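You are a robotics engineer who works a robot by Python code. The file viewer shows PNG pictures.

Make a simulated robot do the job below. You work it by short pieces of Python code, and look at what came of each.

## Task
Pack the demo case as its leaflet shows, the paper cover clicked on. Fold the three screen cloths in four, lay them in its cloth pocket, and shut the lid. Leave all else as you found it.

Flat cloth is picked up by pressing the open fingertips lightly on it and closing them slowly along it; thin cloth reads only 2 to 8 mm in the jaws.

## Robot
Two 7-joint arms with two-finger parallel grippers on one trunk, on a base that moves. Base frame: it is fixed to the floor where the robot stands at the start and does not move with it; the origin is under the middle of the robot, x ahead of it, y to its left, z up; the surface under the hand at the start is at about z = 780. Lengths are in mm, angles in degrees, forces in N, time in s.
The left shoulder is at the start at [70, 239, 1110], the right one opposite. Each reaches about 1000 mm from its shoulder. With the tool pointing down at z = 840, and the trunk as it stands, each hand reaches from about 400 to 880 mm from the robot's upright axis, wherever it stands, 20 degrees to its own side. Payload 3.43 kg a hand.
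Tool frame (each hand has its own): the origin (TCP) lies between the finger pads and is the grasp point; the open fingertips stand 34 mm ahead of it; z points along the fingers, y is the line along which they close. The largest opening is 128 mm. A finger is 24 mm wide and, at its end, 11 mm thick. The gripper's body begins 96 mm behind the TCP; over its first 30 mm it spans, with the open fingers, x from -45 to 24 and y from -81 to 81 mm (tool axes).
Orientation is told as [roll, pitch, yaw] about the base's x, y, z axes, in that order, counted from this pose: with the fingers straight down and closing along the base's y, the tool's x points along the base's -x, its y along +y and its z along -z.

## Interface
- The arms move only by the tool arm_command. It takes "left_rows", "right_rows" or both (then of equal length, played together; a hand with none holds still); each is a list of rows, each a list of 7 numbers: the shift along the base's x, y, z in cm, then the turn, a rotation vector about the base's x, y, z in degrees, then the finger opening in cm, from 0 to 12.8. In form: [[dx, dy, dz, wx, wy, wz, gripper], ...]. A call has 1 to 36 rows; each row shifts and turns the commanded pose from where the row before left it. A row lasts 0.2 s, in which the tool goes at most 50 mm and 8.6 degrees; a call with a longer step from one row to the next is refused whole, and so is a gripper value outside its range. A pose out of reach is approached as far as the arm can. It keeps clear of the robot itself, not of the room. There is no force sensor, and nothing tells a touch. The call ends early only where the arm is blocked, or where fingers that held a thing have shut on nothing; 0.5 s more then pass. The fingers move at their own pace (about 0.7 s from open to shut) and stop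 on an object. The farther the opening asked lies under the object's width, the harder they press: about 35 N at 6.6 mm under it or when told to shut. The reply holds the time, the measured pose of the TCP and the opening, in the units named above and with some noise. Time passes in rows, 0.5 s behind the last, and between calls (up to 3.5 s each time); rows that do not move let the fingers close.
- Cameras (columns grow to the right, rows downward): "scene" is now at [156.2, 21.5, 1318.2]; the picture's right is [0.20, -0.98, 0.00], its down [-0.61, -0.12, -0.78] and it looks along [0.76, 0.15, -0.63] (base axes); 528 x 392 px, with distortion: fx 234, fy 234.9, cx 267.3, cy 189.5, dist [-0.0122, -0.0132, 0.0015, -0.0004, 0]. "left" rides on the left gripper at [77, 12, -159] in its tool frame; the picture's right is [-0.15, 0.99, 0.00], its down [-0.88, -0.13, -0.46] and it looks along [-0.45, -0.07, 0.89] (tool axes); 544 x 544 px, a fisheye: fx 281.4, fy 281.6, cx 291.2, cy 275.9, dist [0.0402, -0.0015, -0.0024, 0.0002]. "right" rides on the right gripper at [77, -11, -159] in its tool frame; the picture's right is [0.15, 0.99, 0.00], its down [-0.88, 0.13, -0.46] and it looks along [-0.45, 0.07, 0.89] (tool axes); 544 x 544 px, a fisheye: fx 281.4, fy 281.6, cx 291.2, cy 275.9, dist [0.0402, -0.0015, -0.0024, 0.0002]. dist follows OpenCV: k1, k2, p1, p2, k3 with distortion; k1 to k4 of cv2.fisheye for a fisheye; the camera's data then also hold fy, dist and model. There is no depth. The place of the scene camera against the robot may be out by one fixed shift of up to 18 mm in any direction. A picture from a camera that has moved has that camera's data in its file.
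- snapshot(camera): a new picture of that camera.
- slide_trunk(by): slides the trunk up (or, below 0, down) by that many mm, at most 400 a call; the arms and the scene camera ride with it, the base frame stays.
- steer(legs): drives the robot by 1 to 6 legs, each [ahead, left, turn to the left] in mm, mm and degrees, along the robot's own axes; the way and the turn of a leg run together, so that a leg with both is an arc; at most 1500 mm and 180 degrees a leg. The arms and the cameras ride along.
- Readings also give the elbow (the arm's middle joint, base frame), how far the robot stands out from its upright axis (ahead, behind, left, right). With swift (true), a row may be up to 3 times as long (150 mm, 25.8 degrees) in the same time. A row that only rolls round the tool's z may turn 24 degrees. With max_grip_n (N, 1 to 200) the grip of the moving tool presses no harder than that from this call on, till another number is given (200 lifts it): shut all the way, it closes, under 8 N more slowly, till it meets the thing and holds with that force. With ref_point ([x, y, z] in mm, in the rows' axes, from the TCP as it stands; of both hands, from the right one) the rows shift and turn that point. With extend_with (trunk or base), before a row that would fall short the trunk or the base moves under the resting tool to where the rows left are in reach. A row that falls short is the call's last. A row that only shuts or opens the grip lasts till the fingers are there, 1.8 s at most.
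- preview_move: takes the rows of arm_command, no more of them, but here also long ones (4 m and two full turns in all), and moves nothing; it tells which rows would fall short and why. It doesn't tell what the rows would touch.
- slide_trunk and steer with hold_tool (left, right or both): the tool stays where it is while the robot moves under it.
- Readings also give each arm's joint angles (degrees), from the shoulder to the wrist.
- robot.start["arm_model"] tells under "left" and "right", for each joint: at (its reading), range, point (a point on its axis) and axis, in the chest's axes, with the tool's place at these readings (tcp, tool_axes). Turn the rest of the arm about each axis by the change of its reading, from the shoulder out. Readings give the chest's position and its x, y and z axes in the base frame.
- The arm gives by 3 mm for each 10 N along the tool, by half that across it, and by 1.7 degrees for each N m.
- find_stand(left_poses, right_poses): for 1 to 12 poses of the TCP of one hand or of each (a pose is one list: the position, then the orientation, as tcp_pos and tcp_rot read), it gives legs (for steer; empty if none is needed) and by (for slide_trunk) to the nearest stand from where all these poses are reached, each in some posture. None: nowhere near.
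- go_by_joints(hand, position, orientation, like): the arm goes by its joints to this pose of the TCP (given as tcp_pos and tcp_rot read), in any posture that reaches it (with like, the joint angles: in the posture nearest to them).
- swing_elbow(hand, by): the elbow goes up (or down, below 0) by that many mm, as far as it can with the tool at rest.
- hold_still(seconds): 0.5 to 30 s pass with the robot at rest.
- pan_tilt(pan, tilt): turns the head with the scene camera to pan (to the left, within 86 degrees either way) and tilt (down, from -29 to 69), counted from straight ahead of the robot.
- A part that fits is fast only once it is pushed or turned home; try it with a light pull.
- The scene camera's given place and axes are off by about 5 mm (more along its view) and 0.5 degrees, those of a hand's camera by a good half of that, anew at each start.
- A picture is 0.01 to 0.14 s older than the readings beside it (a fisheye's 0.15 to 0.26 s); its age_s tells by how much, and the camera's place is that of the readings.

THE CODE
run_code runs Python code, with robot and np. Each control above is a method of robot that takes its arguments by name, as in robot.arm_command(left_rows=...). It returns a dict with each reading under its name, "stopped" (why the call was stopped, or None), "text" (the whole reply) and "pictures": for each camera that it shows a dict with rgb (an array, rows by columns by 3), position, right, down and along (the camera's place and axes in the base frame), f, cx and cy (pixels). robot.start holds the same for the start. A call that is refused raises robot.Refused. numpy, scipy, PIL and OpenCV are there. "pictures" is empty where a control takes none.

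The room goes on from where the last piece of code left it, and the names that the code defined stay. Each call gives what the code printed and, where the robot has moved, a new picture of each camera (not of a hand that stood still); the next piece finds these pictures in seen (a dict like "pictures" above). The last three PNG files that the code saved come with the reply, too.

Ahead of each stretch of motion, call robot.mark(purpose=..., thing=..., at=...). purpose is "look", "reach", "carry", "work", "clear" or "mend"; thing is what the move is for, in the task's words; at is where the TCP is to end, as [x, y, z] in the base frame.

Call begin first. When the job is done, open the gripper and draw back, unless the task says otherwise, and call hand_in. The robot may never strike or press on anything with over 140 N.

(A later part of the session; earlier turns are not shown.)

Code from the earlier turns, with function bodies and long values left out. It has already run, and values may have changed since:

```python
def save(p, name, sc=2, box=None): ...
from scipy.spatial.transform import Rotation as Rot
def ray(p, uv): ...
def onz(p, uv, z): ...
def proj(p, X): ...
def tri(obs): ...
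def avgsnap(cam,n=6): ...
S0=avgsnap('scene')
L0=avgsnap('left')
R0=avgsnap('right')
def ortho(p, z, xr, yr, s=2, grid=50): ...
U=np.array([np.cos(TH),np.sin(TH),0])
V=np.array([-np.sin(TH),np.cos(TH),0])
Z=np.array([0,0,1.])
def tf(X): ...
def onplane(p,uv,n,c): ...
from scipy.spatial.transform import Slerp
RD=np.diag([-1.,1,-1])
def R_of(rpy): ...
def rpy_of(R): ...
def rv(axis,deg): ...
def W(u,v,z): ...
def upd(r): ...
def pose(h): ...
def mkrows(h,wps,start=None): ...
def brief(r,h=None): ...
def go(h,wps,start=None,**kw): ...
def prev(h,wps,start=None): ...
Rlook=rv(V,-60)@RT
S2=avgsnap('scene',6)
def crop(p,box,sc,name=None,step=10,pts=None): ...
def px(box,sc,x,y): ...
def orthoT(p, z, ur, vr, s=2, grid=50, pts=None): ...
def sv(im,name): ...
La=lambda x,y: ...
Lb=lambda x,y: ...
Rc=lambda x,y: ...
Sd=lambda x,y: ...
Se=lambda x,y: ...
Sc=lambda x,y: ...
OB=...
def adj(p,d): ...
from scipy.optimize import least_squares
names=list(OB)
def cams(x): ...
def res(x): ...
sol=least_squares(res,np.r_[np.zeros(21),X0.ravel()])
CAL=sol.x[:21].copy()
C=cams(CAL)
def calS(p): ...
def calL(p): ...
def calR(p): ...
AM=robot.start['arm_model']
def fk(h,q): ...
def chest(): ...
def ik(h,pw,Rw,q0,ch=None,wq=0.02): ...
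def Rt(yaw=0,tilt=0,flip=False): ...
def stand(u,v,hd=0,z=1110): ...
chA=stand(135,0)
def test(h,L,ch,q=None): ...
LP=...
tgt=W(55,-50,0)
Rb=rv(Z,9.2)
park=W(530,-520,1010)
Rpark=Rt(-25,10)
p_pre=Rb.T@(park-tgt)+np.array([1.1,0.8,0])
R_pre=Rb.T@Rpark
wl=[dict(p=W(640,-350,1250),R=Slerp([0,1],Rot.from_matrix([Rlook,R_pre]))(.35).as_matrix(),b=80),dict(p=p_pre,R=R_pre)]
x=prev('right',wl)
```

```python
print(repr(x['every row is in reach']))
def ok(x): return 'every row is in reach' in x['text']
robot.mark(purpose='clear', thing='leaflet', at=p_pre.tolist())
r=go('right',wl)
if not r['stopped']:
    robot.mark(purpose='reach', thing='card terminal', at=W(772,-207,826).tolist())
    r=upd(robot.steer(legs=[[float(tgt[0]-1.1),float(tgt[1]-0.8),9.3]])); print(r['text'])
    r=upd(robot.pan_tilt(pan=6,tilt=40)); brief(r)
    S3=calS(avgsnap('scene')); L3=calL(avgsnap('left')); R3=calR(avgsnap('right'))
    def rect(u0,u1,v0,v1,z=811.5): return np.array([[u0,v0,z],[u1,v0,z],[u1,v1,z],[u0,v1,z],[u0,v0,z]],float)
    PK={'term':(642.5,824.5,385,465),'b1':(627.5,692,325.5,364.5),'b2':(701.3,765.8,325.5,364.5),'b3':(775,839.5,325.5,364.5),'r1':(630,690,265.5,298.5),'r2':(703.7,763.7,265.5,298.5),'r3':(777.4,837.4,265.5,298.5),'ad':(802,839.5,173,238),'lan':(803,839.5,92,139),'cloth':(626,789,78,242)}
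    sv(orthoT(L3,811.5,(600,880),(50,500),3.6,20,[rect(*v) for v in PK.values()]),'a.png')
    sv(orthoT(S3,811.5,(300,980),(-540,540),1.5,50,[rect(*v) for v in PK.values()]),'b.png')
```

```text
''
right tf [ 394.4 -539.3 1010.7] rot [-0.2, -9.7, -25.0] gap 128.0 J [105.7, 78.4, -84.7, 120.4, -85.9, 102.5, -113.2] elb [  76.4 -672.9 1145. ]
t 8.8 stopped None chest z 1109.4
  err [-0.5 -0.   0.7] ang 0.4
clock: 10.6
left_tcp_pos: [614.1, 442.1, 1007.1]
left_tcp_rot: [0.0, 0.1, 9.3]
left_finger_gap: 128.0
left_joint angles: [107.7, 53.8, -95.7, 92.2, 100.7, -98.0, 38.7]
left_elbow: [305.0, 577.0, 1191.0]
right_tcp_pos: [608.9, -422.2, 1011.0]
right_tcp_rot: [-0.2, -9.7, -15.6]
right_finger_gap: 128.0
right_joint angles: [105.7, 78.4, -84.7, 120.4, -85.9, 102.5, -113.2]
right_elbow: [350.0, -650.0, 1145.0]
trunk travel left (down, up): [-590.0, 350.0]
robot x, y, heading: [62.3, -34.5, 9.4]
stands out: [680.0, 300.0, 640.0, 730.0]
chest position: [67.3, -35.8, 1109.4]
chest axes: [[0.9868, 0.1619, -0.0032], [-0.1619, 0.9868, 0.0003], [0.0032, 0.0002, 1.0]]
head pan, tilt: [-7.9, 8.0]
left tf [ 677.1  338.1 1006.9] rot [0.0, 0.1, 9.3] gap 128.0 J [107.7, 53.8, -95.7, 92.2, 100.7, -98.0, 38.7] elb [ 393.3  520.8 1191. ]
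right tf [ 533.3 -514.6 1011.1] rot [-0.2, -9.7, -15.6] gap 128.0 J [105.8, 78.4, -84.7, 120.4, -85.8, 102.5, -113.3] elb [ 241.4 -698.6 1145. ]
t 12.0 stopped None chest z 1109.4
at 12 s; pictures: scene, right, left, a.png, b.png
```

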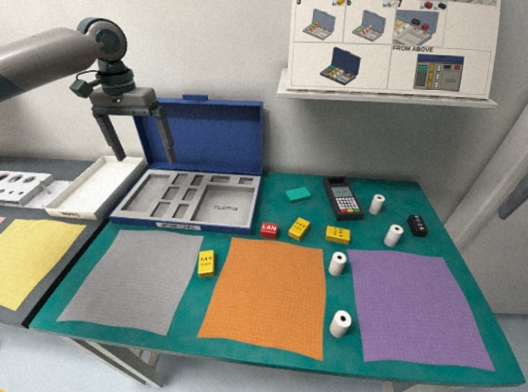

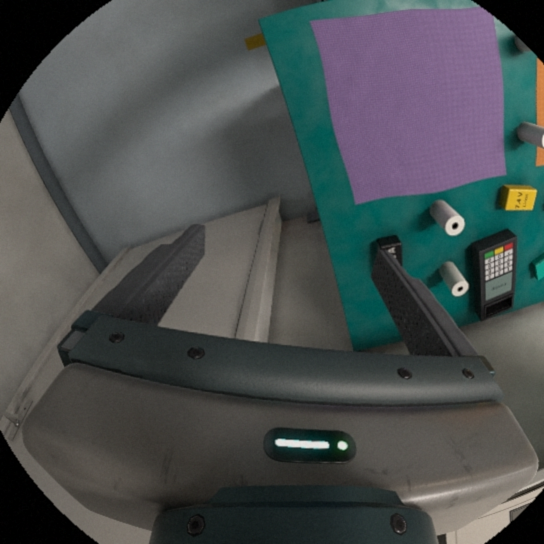

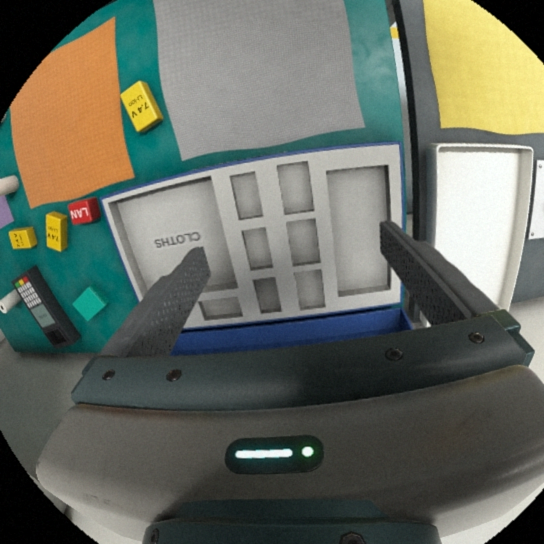

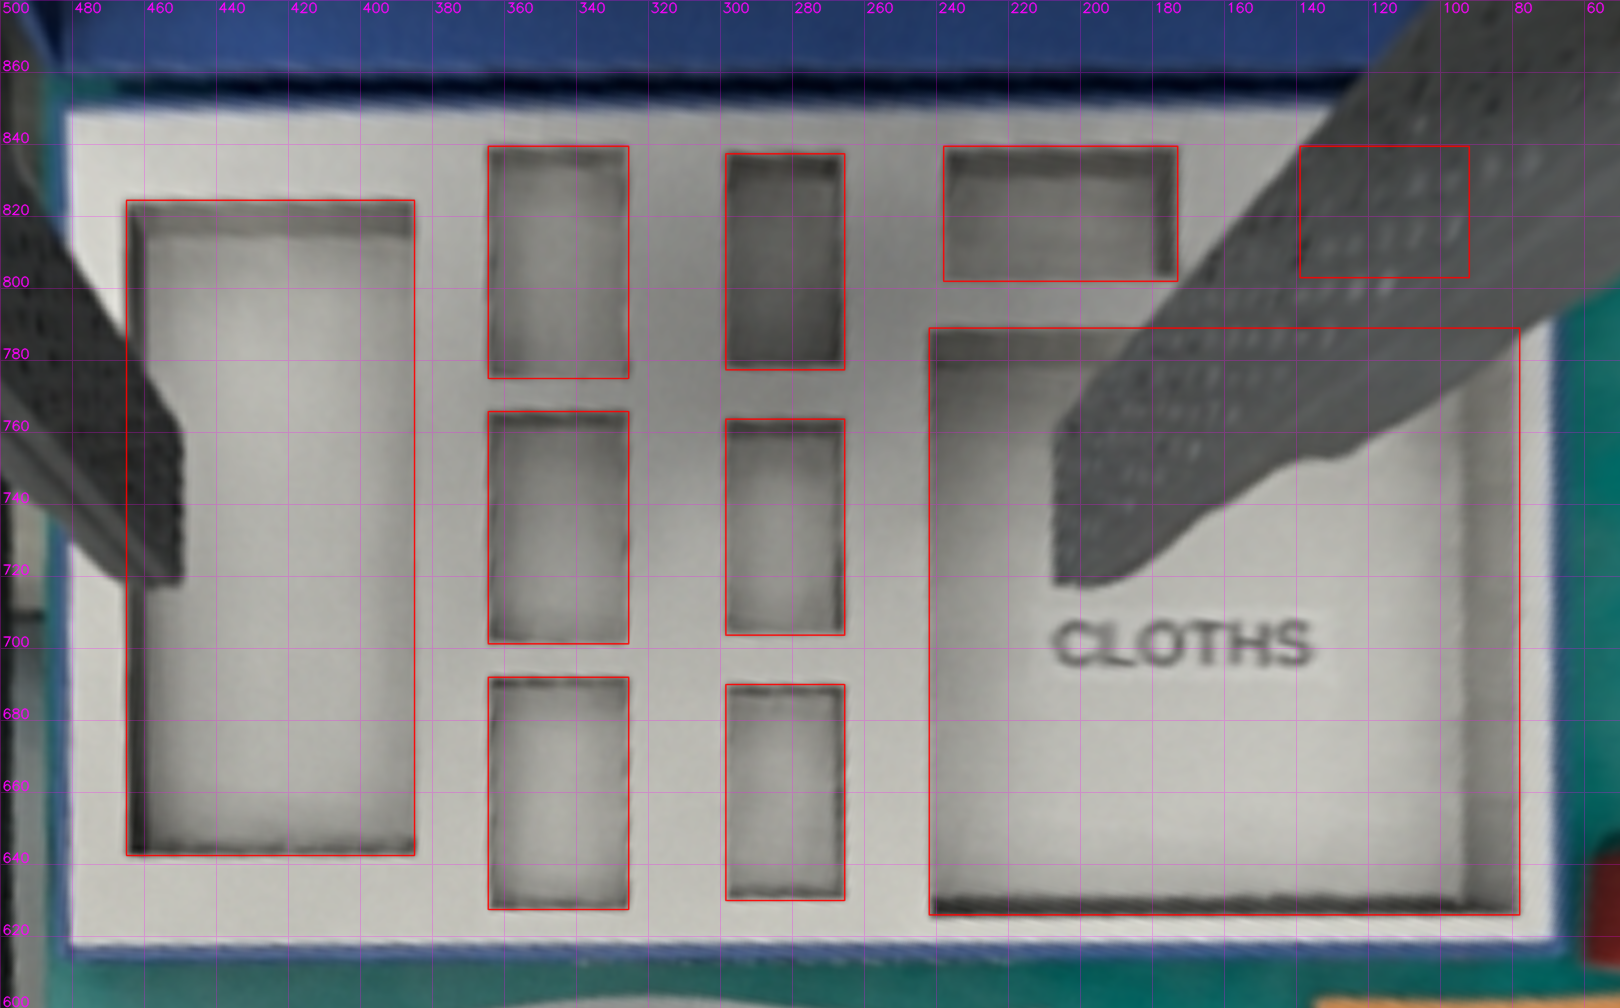

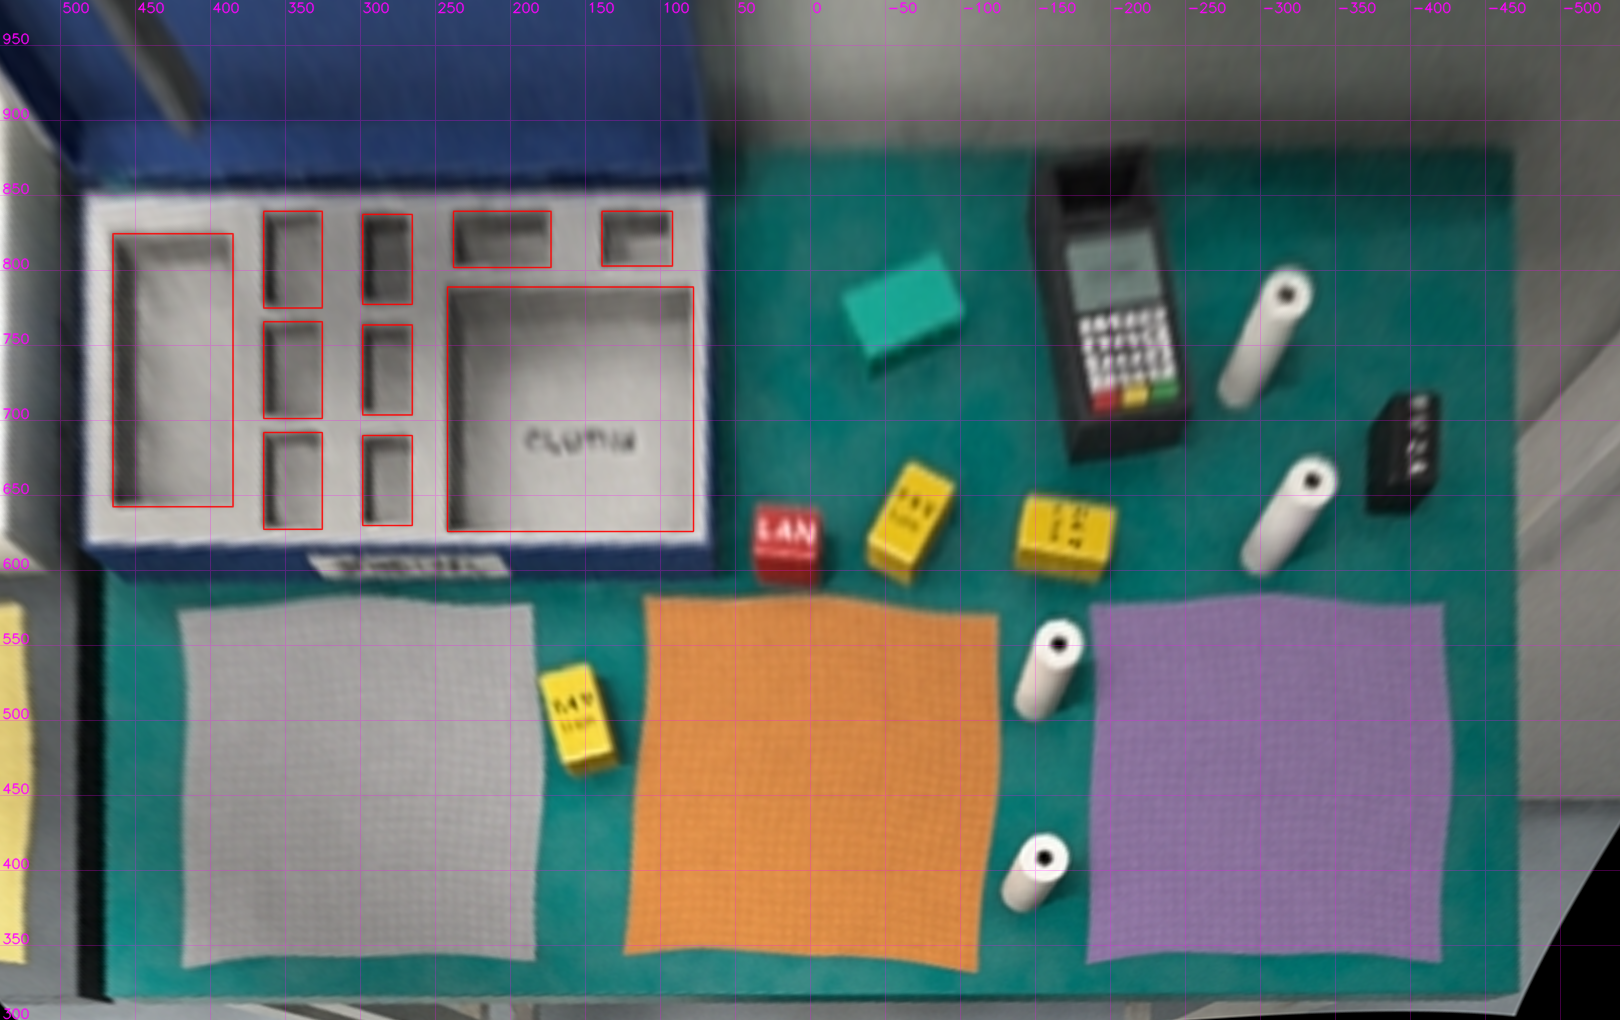

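```python
def gam(p,g=.55):
    q=dict(p); q['rgb']=(255*(p['rgb']/255.)**g).astype(np.uint8); return q
crop(gam(L3),(0,185,125,360),7,'a.png')
crop(gam(R3),(420,175,544,330),8,'b.png')
crop(gam(S3),(275,165,440,255),9,'c.png')
```

```text
at 12 s; pictures: a.png, b.png, c.png
```

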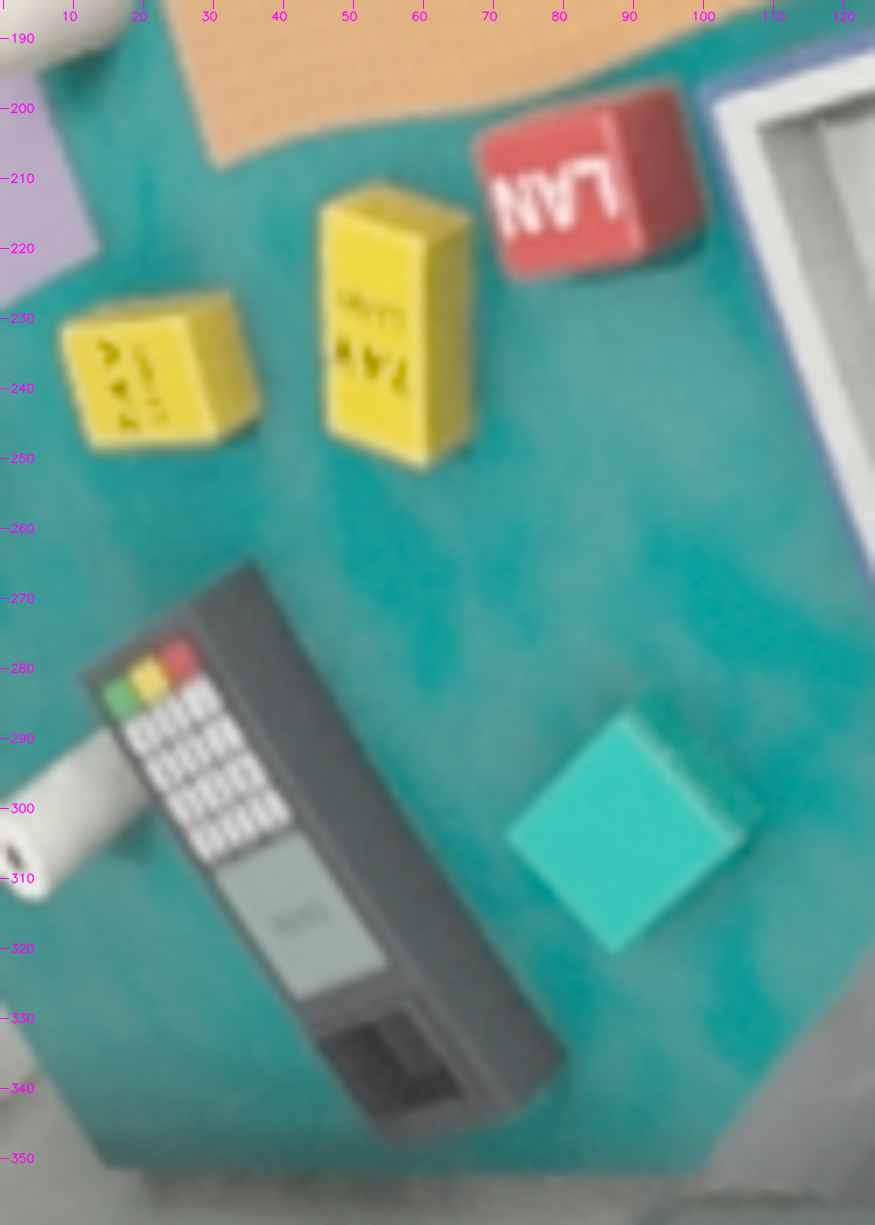

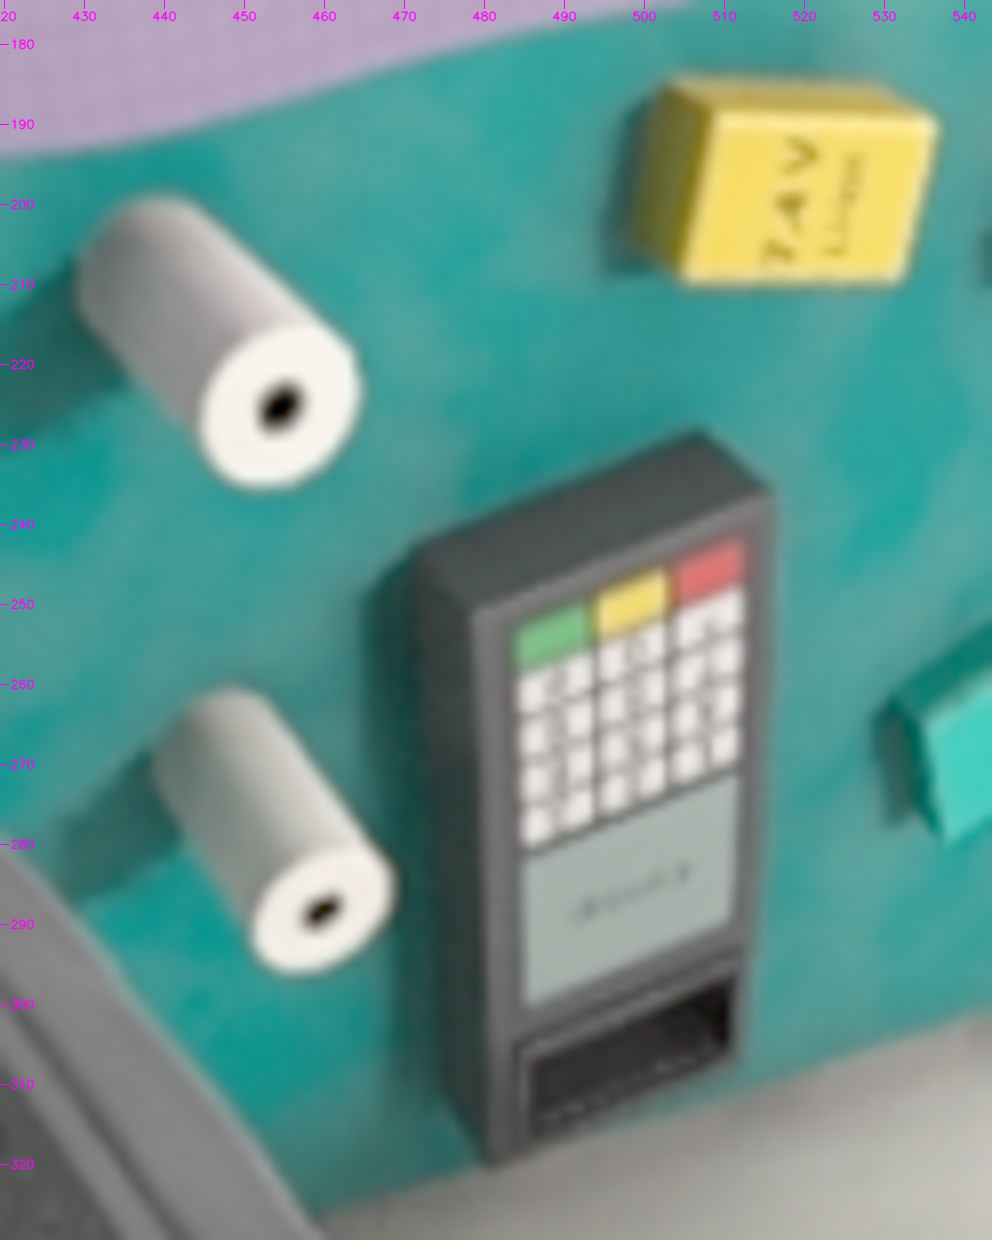

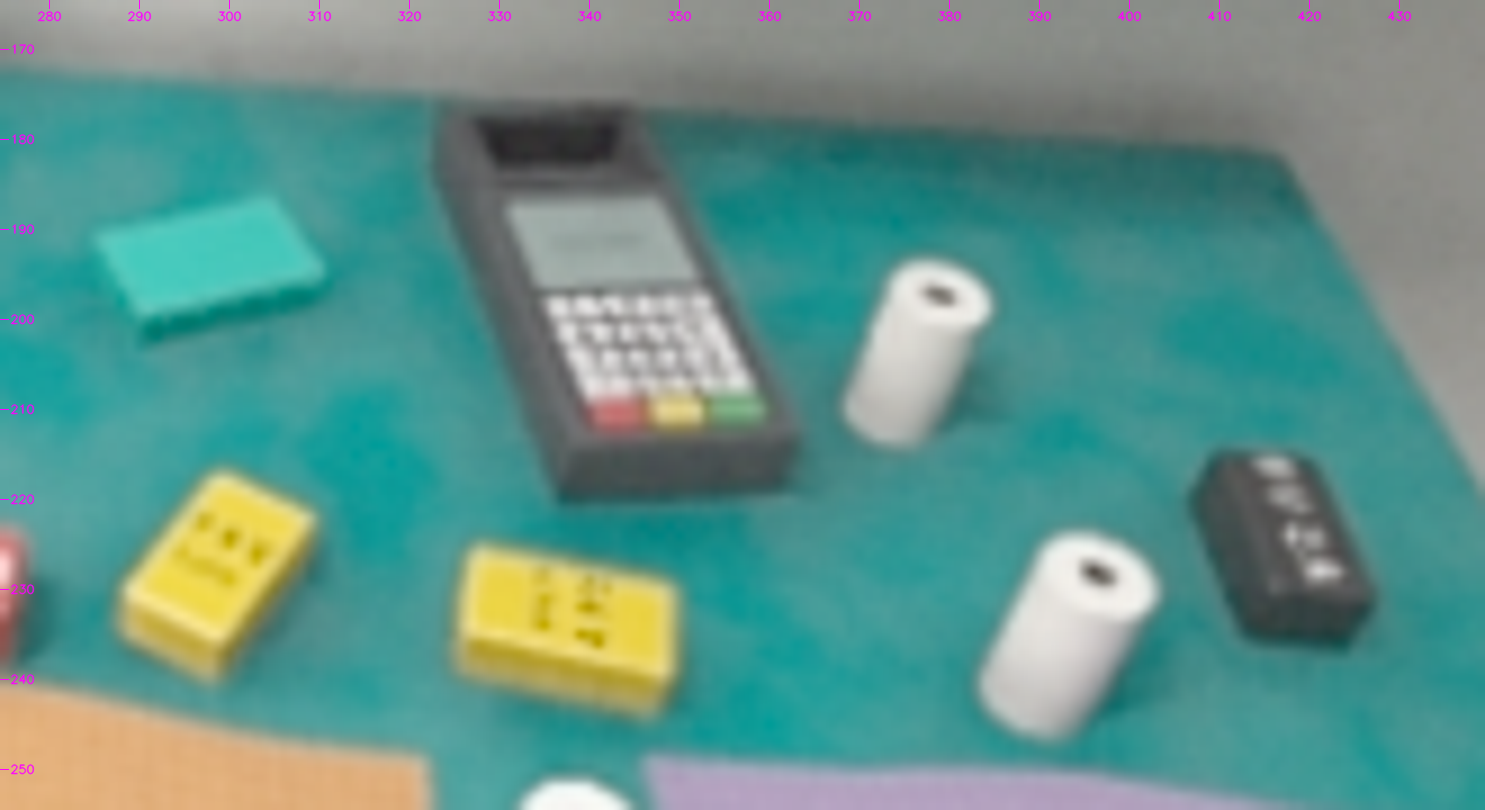

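```python
ZT=781.5
def bcorner(b,s):
    u,v,yaw,L,Wd,H,z0=b; c,s_=np.cos(np.radians(yaw)),np.sin(np.radians(yaw))
    a,bb=s[0]*L/2,s[1]*Wd/2
    return W(u+c*a-s_*bb, v+s_*a+c*bb, z0+H*s[2])
def bwire(b):
    lo=[bcorner(b,(i,j,0)) for i,j in[(1,1),(1,-1),(-1,-1),(-1,1),(1,1)]]; hi=[bcorner(b,(i,j,1)) for i,j in[(1,1),(1,-1),(-1,-1),(-1,1),(1,1)]]
    def dens(P): P=np.array(P); return np.vstack([np.linspace(a,c,8) for a,c in zip(P[:-1],P[1:])])
    return [dens(lo),dens(hi)]+[np.array([a,c]) for a,c in zip(lo[:4],hi[:4])]
def fitbox(obs,b0,fix=(6,)):
    b0=np.array(b0,float); fr=[i for i in range(7) if i not in fix]
    def f(x):
        b=b0.copy(); b[fr]=x
        return np.concatenate([proj(p,bcorner(b,s))[0]-uv for p,uv,s in obs])
    s=least_squares(f,b0[fr]); b=b0.copy(); b[fr]=s.x; print('box',b,'rms %.2f'%np.sqrt(np.mean(s.fun**2))); return b
l=lambda x,y,s:(L3,px((0,185),7,x,y),s); rr=lambda x,y,s:(R3,px((420,175),8,x,y),s); ss=lambda x,y,s:(S3,px((275,165),9,x,y),s)
TERM=fitbox([l(250,560,(-1,1,0)),l(188,608,(-1,1,1)),l(78,680,(-1,-1,1)),l(568,1057,(1,1,0)),l(517,1112,(1,1,1)),rr(700,428,(-1,1,0)),rr(775,490,(-1,1,1)),rr(478,612,(-1,-1,1)),rr(412,548,(-1,-1,0)),rr(490,1172,(1,-1,1)),ss(558,503,(-1,1,0)),ss(788,492,(-1,-1,0)),ss(800,435,(-1,-1,1))],[785,-205,9,176,76,30,ZT])
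COV=fitbox([l(627,712,(-1,1,1)),l(505,835,(-1,-1,1)),l(613,955,(1,-1,1)),l(735,835,(1,1,1)),ss(93,235,(1,1,1)),ss(272,196,(1,-1,1)),ss(328,272,(-1,-1,1)),ss(142,320,(-1,1,1)),ss(146,345,(-1,1,0)),rr(925,722,(-1,-1,1)),rr(945,843,(1,-1,1)),rr(890,700,(-1,-1,0))],[795,-62,22,46,72,12,ZT])
BC=fitbox([l(58,325,(1,-1,1)),l(90,452,(1,1,1)),l(218,443,(-1,1,1)),l(187,316,(-1,-1,1)),l(232,290,(-1,-1,0)),l(264,410,(-1,1,0)),rr(715,110,(1,-1,1)),rr(940,118,(-1,-1,1)),rr(903,286,(-1,1,1)),rr(680,288,(1,1,1)),ss(470,542,(-1,1,1)),ss(680,582,(1,1,1))],[645,-175,-95,60,35,22,ZT])
BB=fitbox([l(318,210,(-1,-1,1)),l(425,240,(-1,1,1)),l(425,472,(1,1,1)),l(325,432,(1,-1,1)),l(470,212,(-1,1,0)),l(473,435,(1,1,0)),ss(222,468,(1,1,1)),ss(320,515,(1,-1,1)),ss(120,597,(-1,1,1)),ss(215,685,(-1,-1,0))],[650,-68,-26,60,35,22,ZT])
for a,b in [((280,406),(1098,573)),((322,911),(938,295))]:
    X,e=tri([(R3,px((420,175),8,*a)),(S3,px((275,165),9,*b))]); print(tf(X),e, tf(onz(R3,px((420,175),8,*a),838.5)))
```

```text
box [ 791.7 -204.     9.8  177.9   75.6   29.7  781.5] rms 0.40
box [791.9 -63.4  25.3  44.3  73.2  16.3 781.5] rms 0.48
box [ 635.7 -174.8  -99.3   62.    36.3   21.8  781.5] rms 0.41
box [645.7 -69.1 -28.2  61.5  34.8  21.6 781.5] rms 0.44
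[ 634.8 -318.1  838.7] [0.3, 0.3] [ 634.6 -318.1  838.5]
[ 753.4 -301.8  837.9] [0.2, 0.2] [ 753.1 -302.   838.5]
at 12 s; pictures: none, as the robot has not moved
```

```python
def hd(yaw): return np.cos(np.radians(yaw))*U+np.sin(np.radians(yaw))*V
Rg=Rt(9.8,20); pg=W(TERM[0],TERM[1],ZT+15+36.1)-20*hd(9.8)
pre=pg-55*hd(9.8)+45*Z
wl=[dict(p=W(645,30,925),R=Rt(6,18),g=96,b=120),dict(p=pre,R=Rg,g=96,v=36)]
x=prev('left',wl+[dict(p=pg)])
if ok(x):
    robot.mark(purpose='reach', thing='card terminal', at=pg.tolist())
    r=go('left',wl)
    L4=calL(avgsnap('left'))
    crop(gam(L4),(150,60,470,360),4,'a.png',20,bwire(TERM))
```

```text
18 rows: every row is in reach
left tf [ 717.2 -216.6  879. ] rot [0.1, -20.1, 18.8] gap 96.0 J [95.0, -8.9, -98.4, 72.1, 77.1, -83.2, 92.3] elb [ 544.4   96.2 1141. ]
t 16.5 stopped None chest z 1109.0
  err [-0.6  0.2  1.4] ang 0.2
at 16 s; pictures: scene, left, a.png
```

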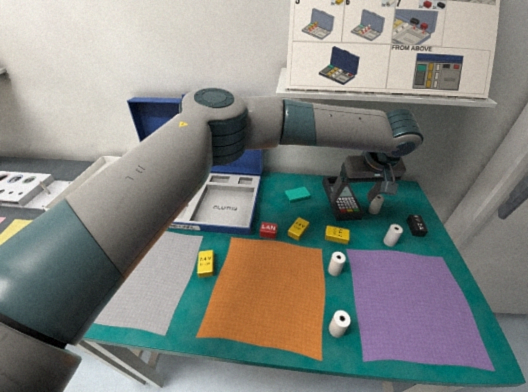

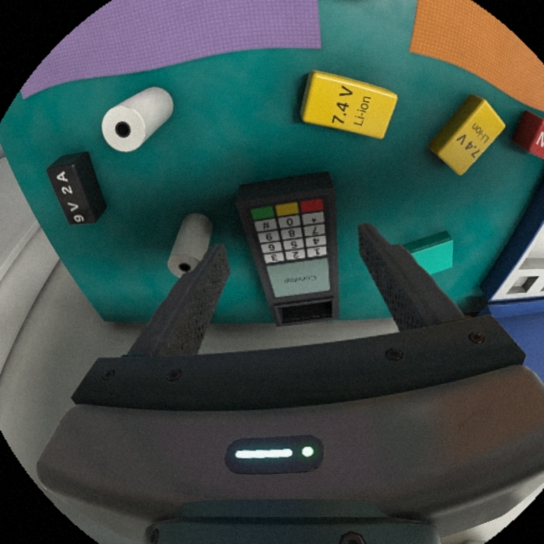

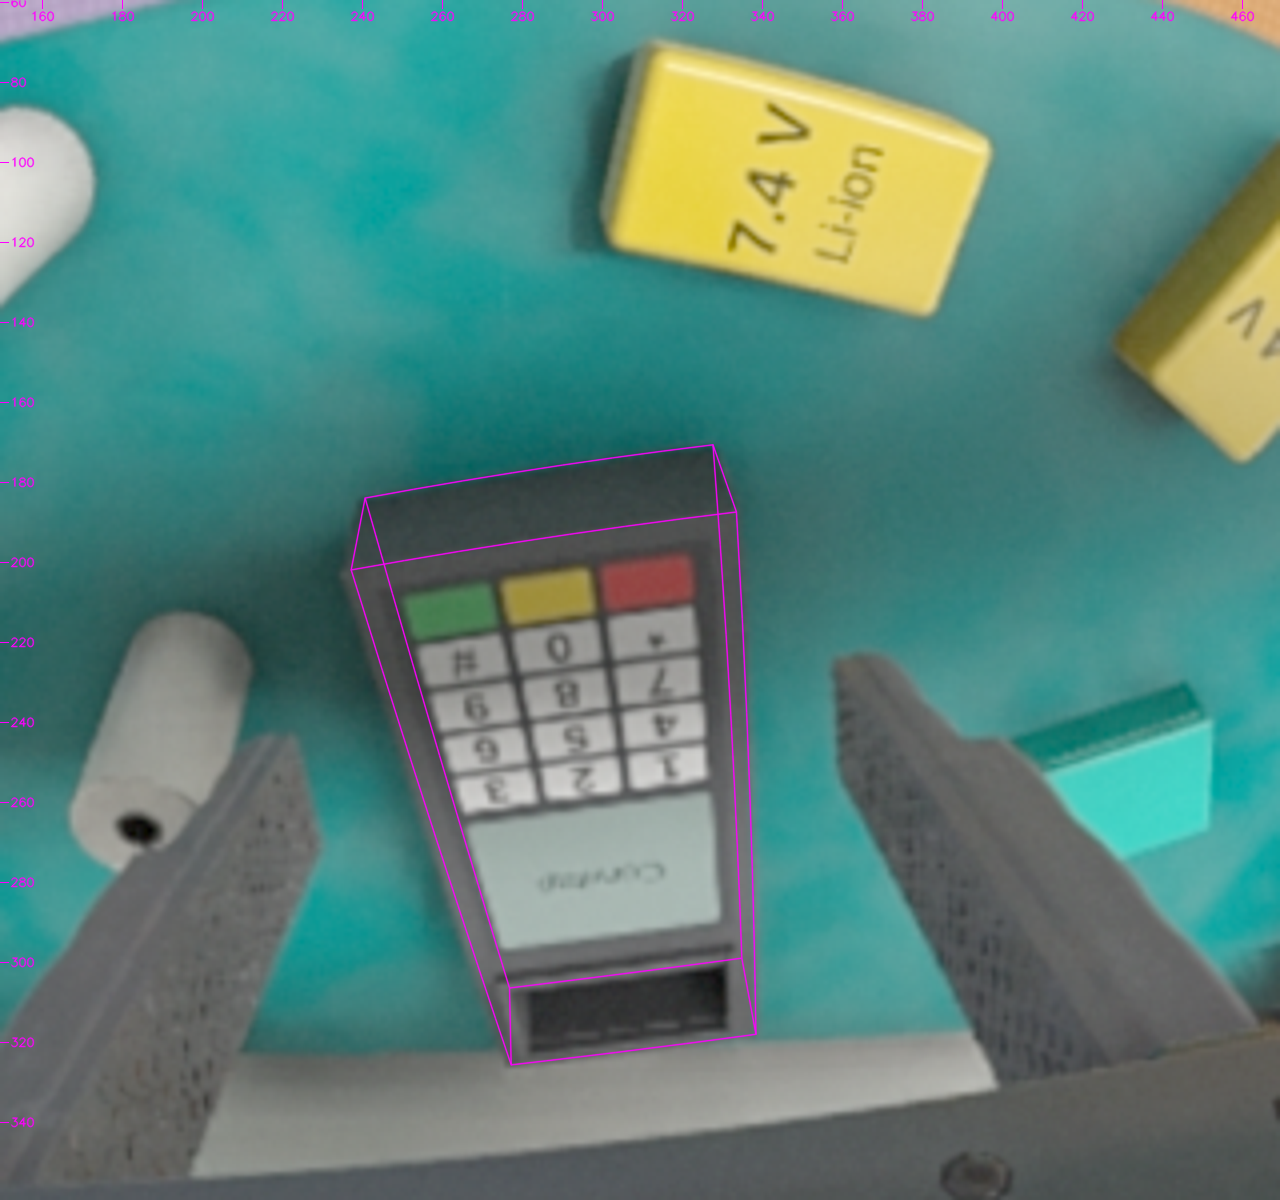

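```python
def toolpts(h,P,pose_=None):
    p,R=pose_ or pose(h); return p+np.array(P,float)@R.T
def campose(p,h):
    "tool pose from told (uncalibrated) camera pose"
    return p
L4raw=avgsnap('left',10); L4=calL(L4raw)
pL,RL=pose('left'); M=np.array([L4raw['right'],L4raw['down'],L4raw['along']])
print('cam in tool',RL.T@(L4raw['position']-pL)); np.set_printoptions(precision=4); print(M@RL); np.set_printoptions(precision=1)
def fing(h,g,pose_=None):
    o=[]
    for s in(1,-1): o.append(toolpts(h,[[12,s*g/2,-40],[12,s*g/2,0],[12,s*g/2,34],[12,s*(g/2+11),34],[12,s*g/2,34],[-12,s*g/2,34],[-12,s*g/2,0],[-12,s*g/2,-40]],pose_))
    return o
crop(gam(L4),(180,160,410,340),7,'a.png',10,fing('left',96))
crop(gam(L4),(30,20,544,290),3,'b.png',20)
```

```text
cam in tool [  77.1   11.7 -159. ]
[[-0.1475  0.989   0.0009]
 [-0.8799 -0.1308 -0.4567]
 [-0.4516 -0.0681  0.8895]]
at 16 s; pictures: a.png, b.png
```

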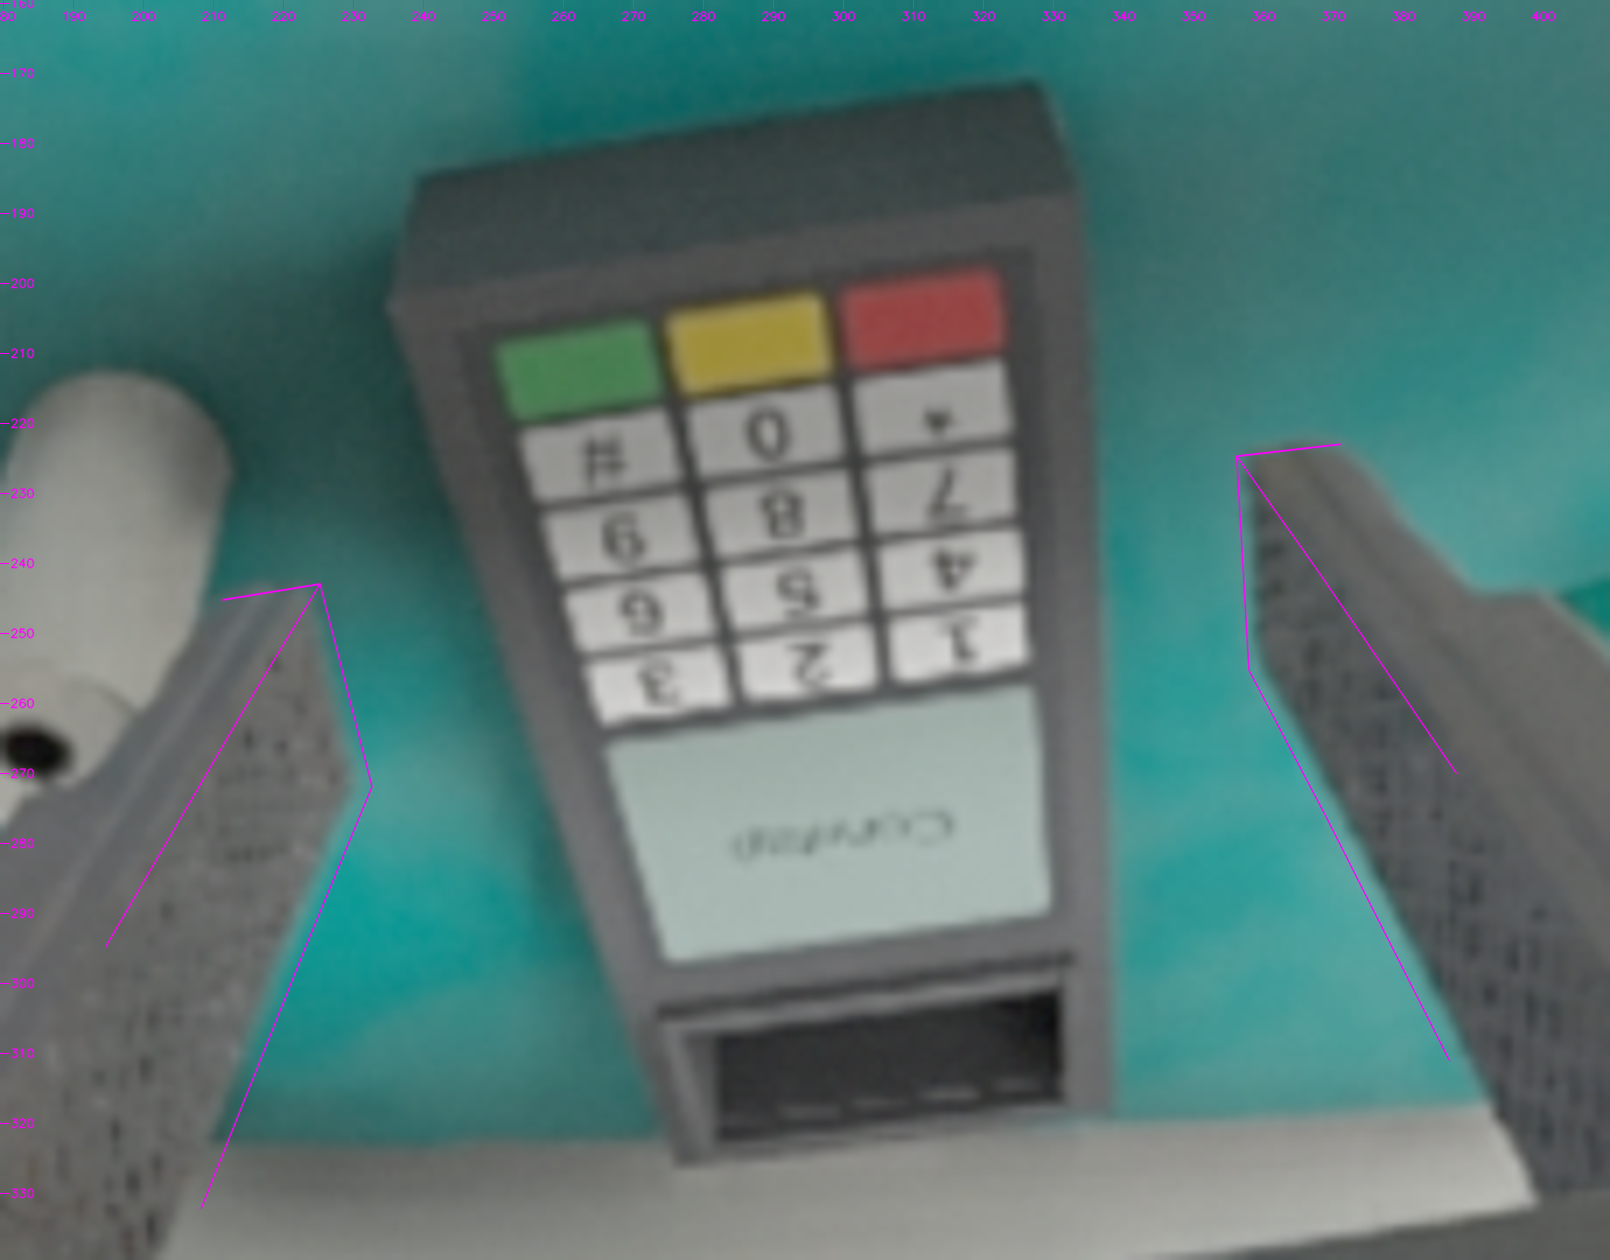

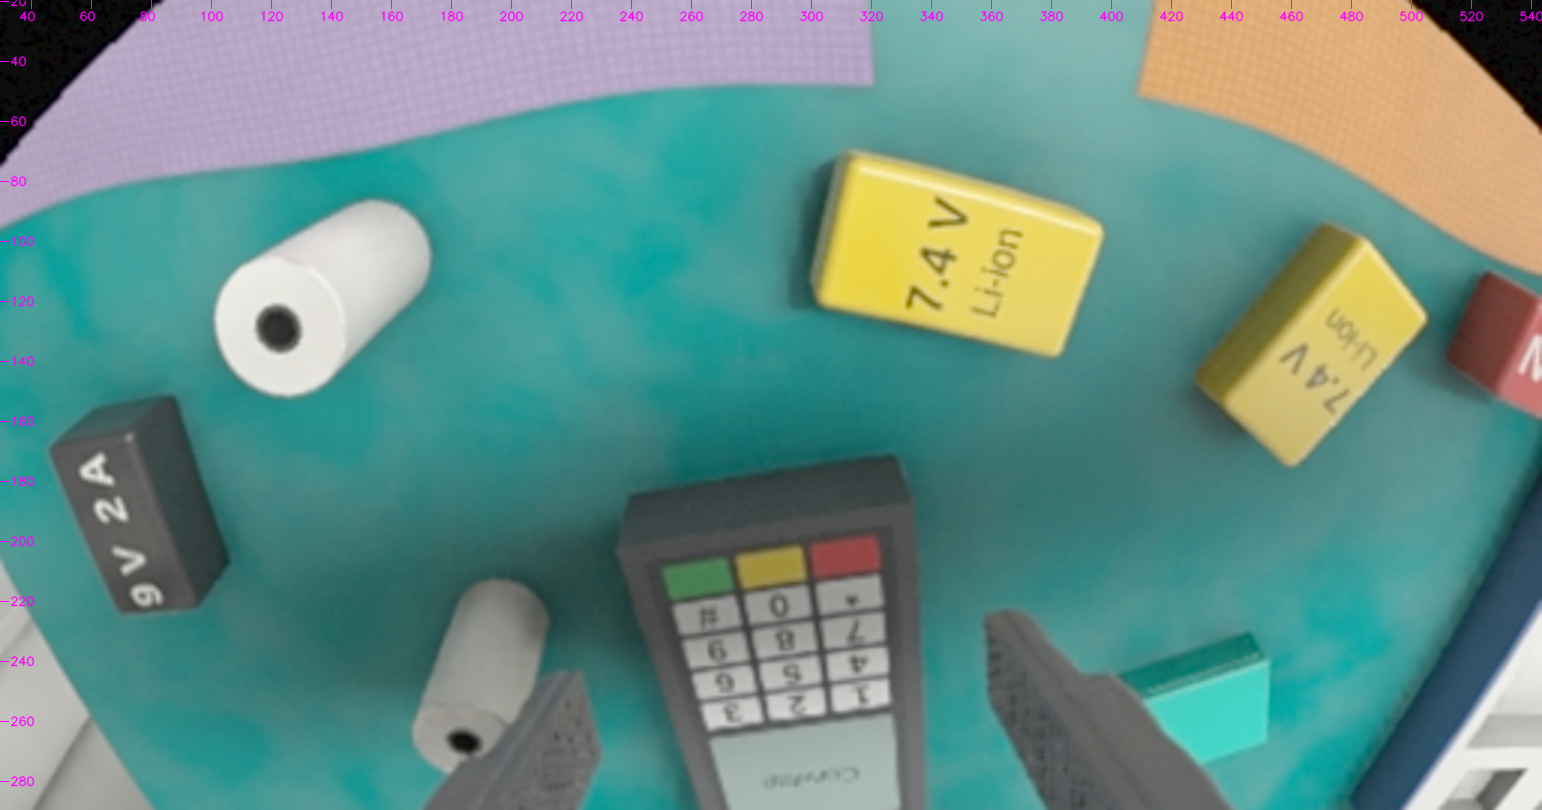

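```python
def unadj(p,d):
    M2=np.array([p['right'],p['down'],p['along']]); Rr=Rot.from_rotvec(np.radians(d[3:6])).as_matrix(); M=Rr@M2
    q=dict(p); q['right'],q['down'],q['along']=M; q['position']=p['position']-d[:3]@M; return q
S3raw=dict(S3); S3raw['position']=S3['position']-CAL[18:21]; S3raw=unadj(S3raw,CAL[12:18])
RAW={'L':L0,'R':R0,'S':S0,'S2':S2,'L3':unadj(L3,CAL[:6]),'R3':unadj(R3,CAL[6:12]),'S3':S3raw,'L4':L4raw}
a4=lambda x,y:('L4',px((180,160),7,x,y)); b4=lambda x,y:('L4',px((30,20),3,x,y))
l3=lambda x,y:('L3',px((0,185),7,x,y)); r3=lambda x,y:('R3',px((420,175),8,x,y)); s3=lambda x,y:('S3',px((275,165),9,x,y))
OB['roll3']+=[b4(279,329),r3(280,406),s3(1098,573)]
OB['roll4']+=[a4(35,748),r3(322,911),s3(938,295),l3(14,858)]
OB['pu_fl']+=[b4(875,86),l3(103,248),s3(645,757)]
OB['or_fr']+=[b4(1137,97),l3(218,170),s3(427,755)]
OB['red_key']+=[a4(922,321),l3(178,660),r3(709,570),s3(618,413)]
OB['green_key']=[a4(578,371),l3(120,700),r3(552,636),s3(737,409)]
OB['disp_nl']=[a4(1034,684),l3(300,833),r3(741,773),s3(530,290)]
OB['disp_nr']=[a4(604,746),l3(215,872),r3(524,857),s3(700,281)]
OB['disp_fl']=[a4(1052,912),l3(390,965),r3(733,925),s3(503,201)]
OB['disp_fr']=[a4(667,964),l3(300,1002),r3(526,1010),s3(655,196)]
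GROUPS=[['or_fl','or_fr','or_nl','or_nr','pu_fl','pu_nl','gr_fr','gr_fl'],['roll1','roll2','roll3','roll4'],['foam_nr','foam_nl','foam_fr','cp_nl','cp_fl','r1_nl','b1_nl','b3_fl','tp_nl'],['red_key','green_key','disp_nl','disp_nr','disp_fl','disp_fr']]
PT=dict(zip(names,sol.x[21:].reshape(-1,3)))
def bundle(verbose=True):
    global CAL,PT,CV
    nm=list(OB); vs=list(RAW); nv=len(vs)
    def cams(x):
        c={}
        for i,k in enumerate(vs):
            d={'L':x[0:6],'R':x[6:12],'S':x[12:18]}[k[0]]
            q=adj(adj(RAW[k],x[21+6*i:27+6*i]),d)
            if k[0]=='S': q['position']=q['position']+x[18:21]
            c[k]=q
        return c
    x0=np.r_[CAL,np.zeros(6*nv)]; c=cams(x0)
    X0=np.array([PT[n] if n in PT else tri([(c[k],uv) for k,uv in OB[n]])[0] for n in nm])
    idx={k:[(i,uv) for i,n in enumerate(nm) for kk,uv in OB[n] if kk==k] for k in vs}
    def res(x):
        c=cams(x); X=x[21+6*nv:].reshape(-1,3); o=[]
        for k in vs:
            if idx[k]: o.append(((proj(c[k],X[[i for i,_ in idx[k]]])-np.array([uv for _,uv in idx[k]]))/.4).ravel())
        o+=[x[0:3]/1.8,x[3:6]/.2,x[6:9]/1.8,x[9:12]/.2,x[12:15]/3.5,x[15:18]/.35,x[18:21]/8,(x[21:21+6*nv].reshape(-1,6)/np.array([.5,.5,.5,.08,.08,.08])).ravel()]
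        for g in GROUPS:
            z=X[[nm.index(n) for n in g],2]; o.append((z-z.mean())/.4)
        return np.concatenate(o)
    s=least_squares(res,np.r_[x0,X0.ravel()],loss='soft_l1',f_scale=2)
    CAL=s.x[:21].copy(); PT=dict(zip(nm,s.x[21+6*nv:].reshape(-1,3))); CV=cams(s.x)
    print('cost',s.cost,len(s.fun)-len(s.x)); print(np.round(CAL,2).tolist())
    if verbose:
        for n in nm: print(n,tf(PT[n]))
bundle()
L3,R3,S3,L4=CV['L3'],CV['R3'],CV['S3'],CV['L4']
f4=lambda x,y,s:(L4,px((180,160),7,x,y),s)
TERM=fitbox([f4(1040,81,(-1,1,0)),f4(1080,190,(-1,1,1)),f4(386,303,(-1,-1,1)),f4(418,178,(-1,-1,0)),f4(1114,1116,(1,1,1)),f4(676,1168,(1,-1,1)),l(250,560,(-1,1,0)),l(188,608,(-1,1,1)),l(78,680,(-1,-1,1)),l(568,1057,(1,1,0)),l(517,1112,(1,1,1)),rr(700,428,(-1,1,0)),rr(775,490,(-1,1,1)),rr(478,612,(-1,-1,1)),rr(412,548,(-1,-1,0)),rr(490,1172,(1,-1,1))],[785,-205,9,176,76,30,ZT],fix=())
```

```text
cost 34.741893068135845 140
[-0.38, 0.4, 2.03, -0.01, -0.06, -0.2, 1.09, -0.23, -2.67, 0.25, 0.12, -0.02, -3.21, 3.56, 0.21, -0.44, 0.01, -0.12, -4.64, 5.73, -2.69]
or_fl [602.7 118.  783.7]
or_fr [ 590.9 -131.7  783.1]
or_nl [350.6 132.7 783.1]
or_nr [ 338.8 -117.1  783.2]
pu_fl [ 597.5 -195.6  783.4]
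pu_nl [ 344.8 -193.7  783.2]
gr_fr [597.8 196.7 783.2]
gr_fl [592.1 445.8 783.3]
roll1 [ 396.7 -149.3  838.8]
roll2 [ 531.5 -158.5  838.7]
roll3 [ 634.5 -318.8  838.8]
roll4 [ 752.4 -302.6  838.8]
foam_nr [617.4  68.3 811.9]
foam_nl [616.6 480.7 811.9]
foam_fr [849.8  69.6 812. ]
cp_nl [625.3 242.2 811.9]
cp_fl [787.5 242.1 812.1]
r1_nl [630.  298.2 811.9]
b1_nl [626.5 363.9 812. ]
b3_fl [838.3 364.7 811.9]
tp_nl [641.8 464.5 812. ]
red_key [ 712.6 -197.9  812.1]
green_key [ 719.4 -237.2  812.1]
disp_nl [ 770.  -178.3  812.1]
disp_nr [ 780.1 -235.8  812. ]
disp_fl [ 817.1 -169.9  812.2]
disp_fr [ 827.8 -227.8  812.1]
box [ 791.2 -204.4    9.9  178.9   77.1   28.3  783.2] rms 0.36
at 16 s; pictures: none, as the robot has not moved
```

```python
ZT=782.; ZF=812.
Rg=Rt(9.9,20); pg=W(TERM[0],TERM[1],ZT+15+36.1)-20*hd(9.9)
robot.mark(purpose='reach', thing='card terminal', at=pg.tolist())
r=go('left',[dict(p=pg-8*hd(9.9)+14*Z,R=Rg,v=25,b=10),dict(p=pg,v=9),dict(n=1),dict(g=0)])
L5=calL(avgsnap('left',4)); GP=pose('left')
crop(gam(L5),(150,60,470,360),4,'a.png',20,bwire(TERM))
```

```text
left tf [ 770.7 -208.3  832.8] rot [-0.2, -19.9, 19.3] gap 77.6 J [90.5, -10.9, -100.6, 59.4, 75.7, -77.8, 83.6] elb [ 541.2   82.5 1107. ]
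t 18.7 stopped None chest z 1108.3
  err [-0.8 -0.4 -0.3] ang 0.3
at 19 s; pictures: scene, left, a.png
```

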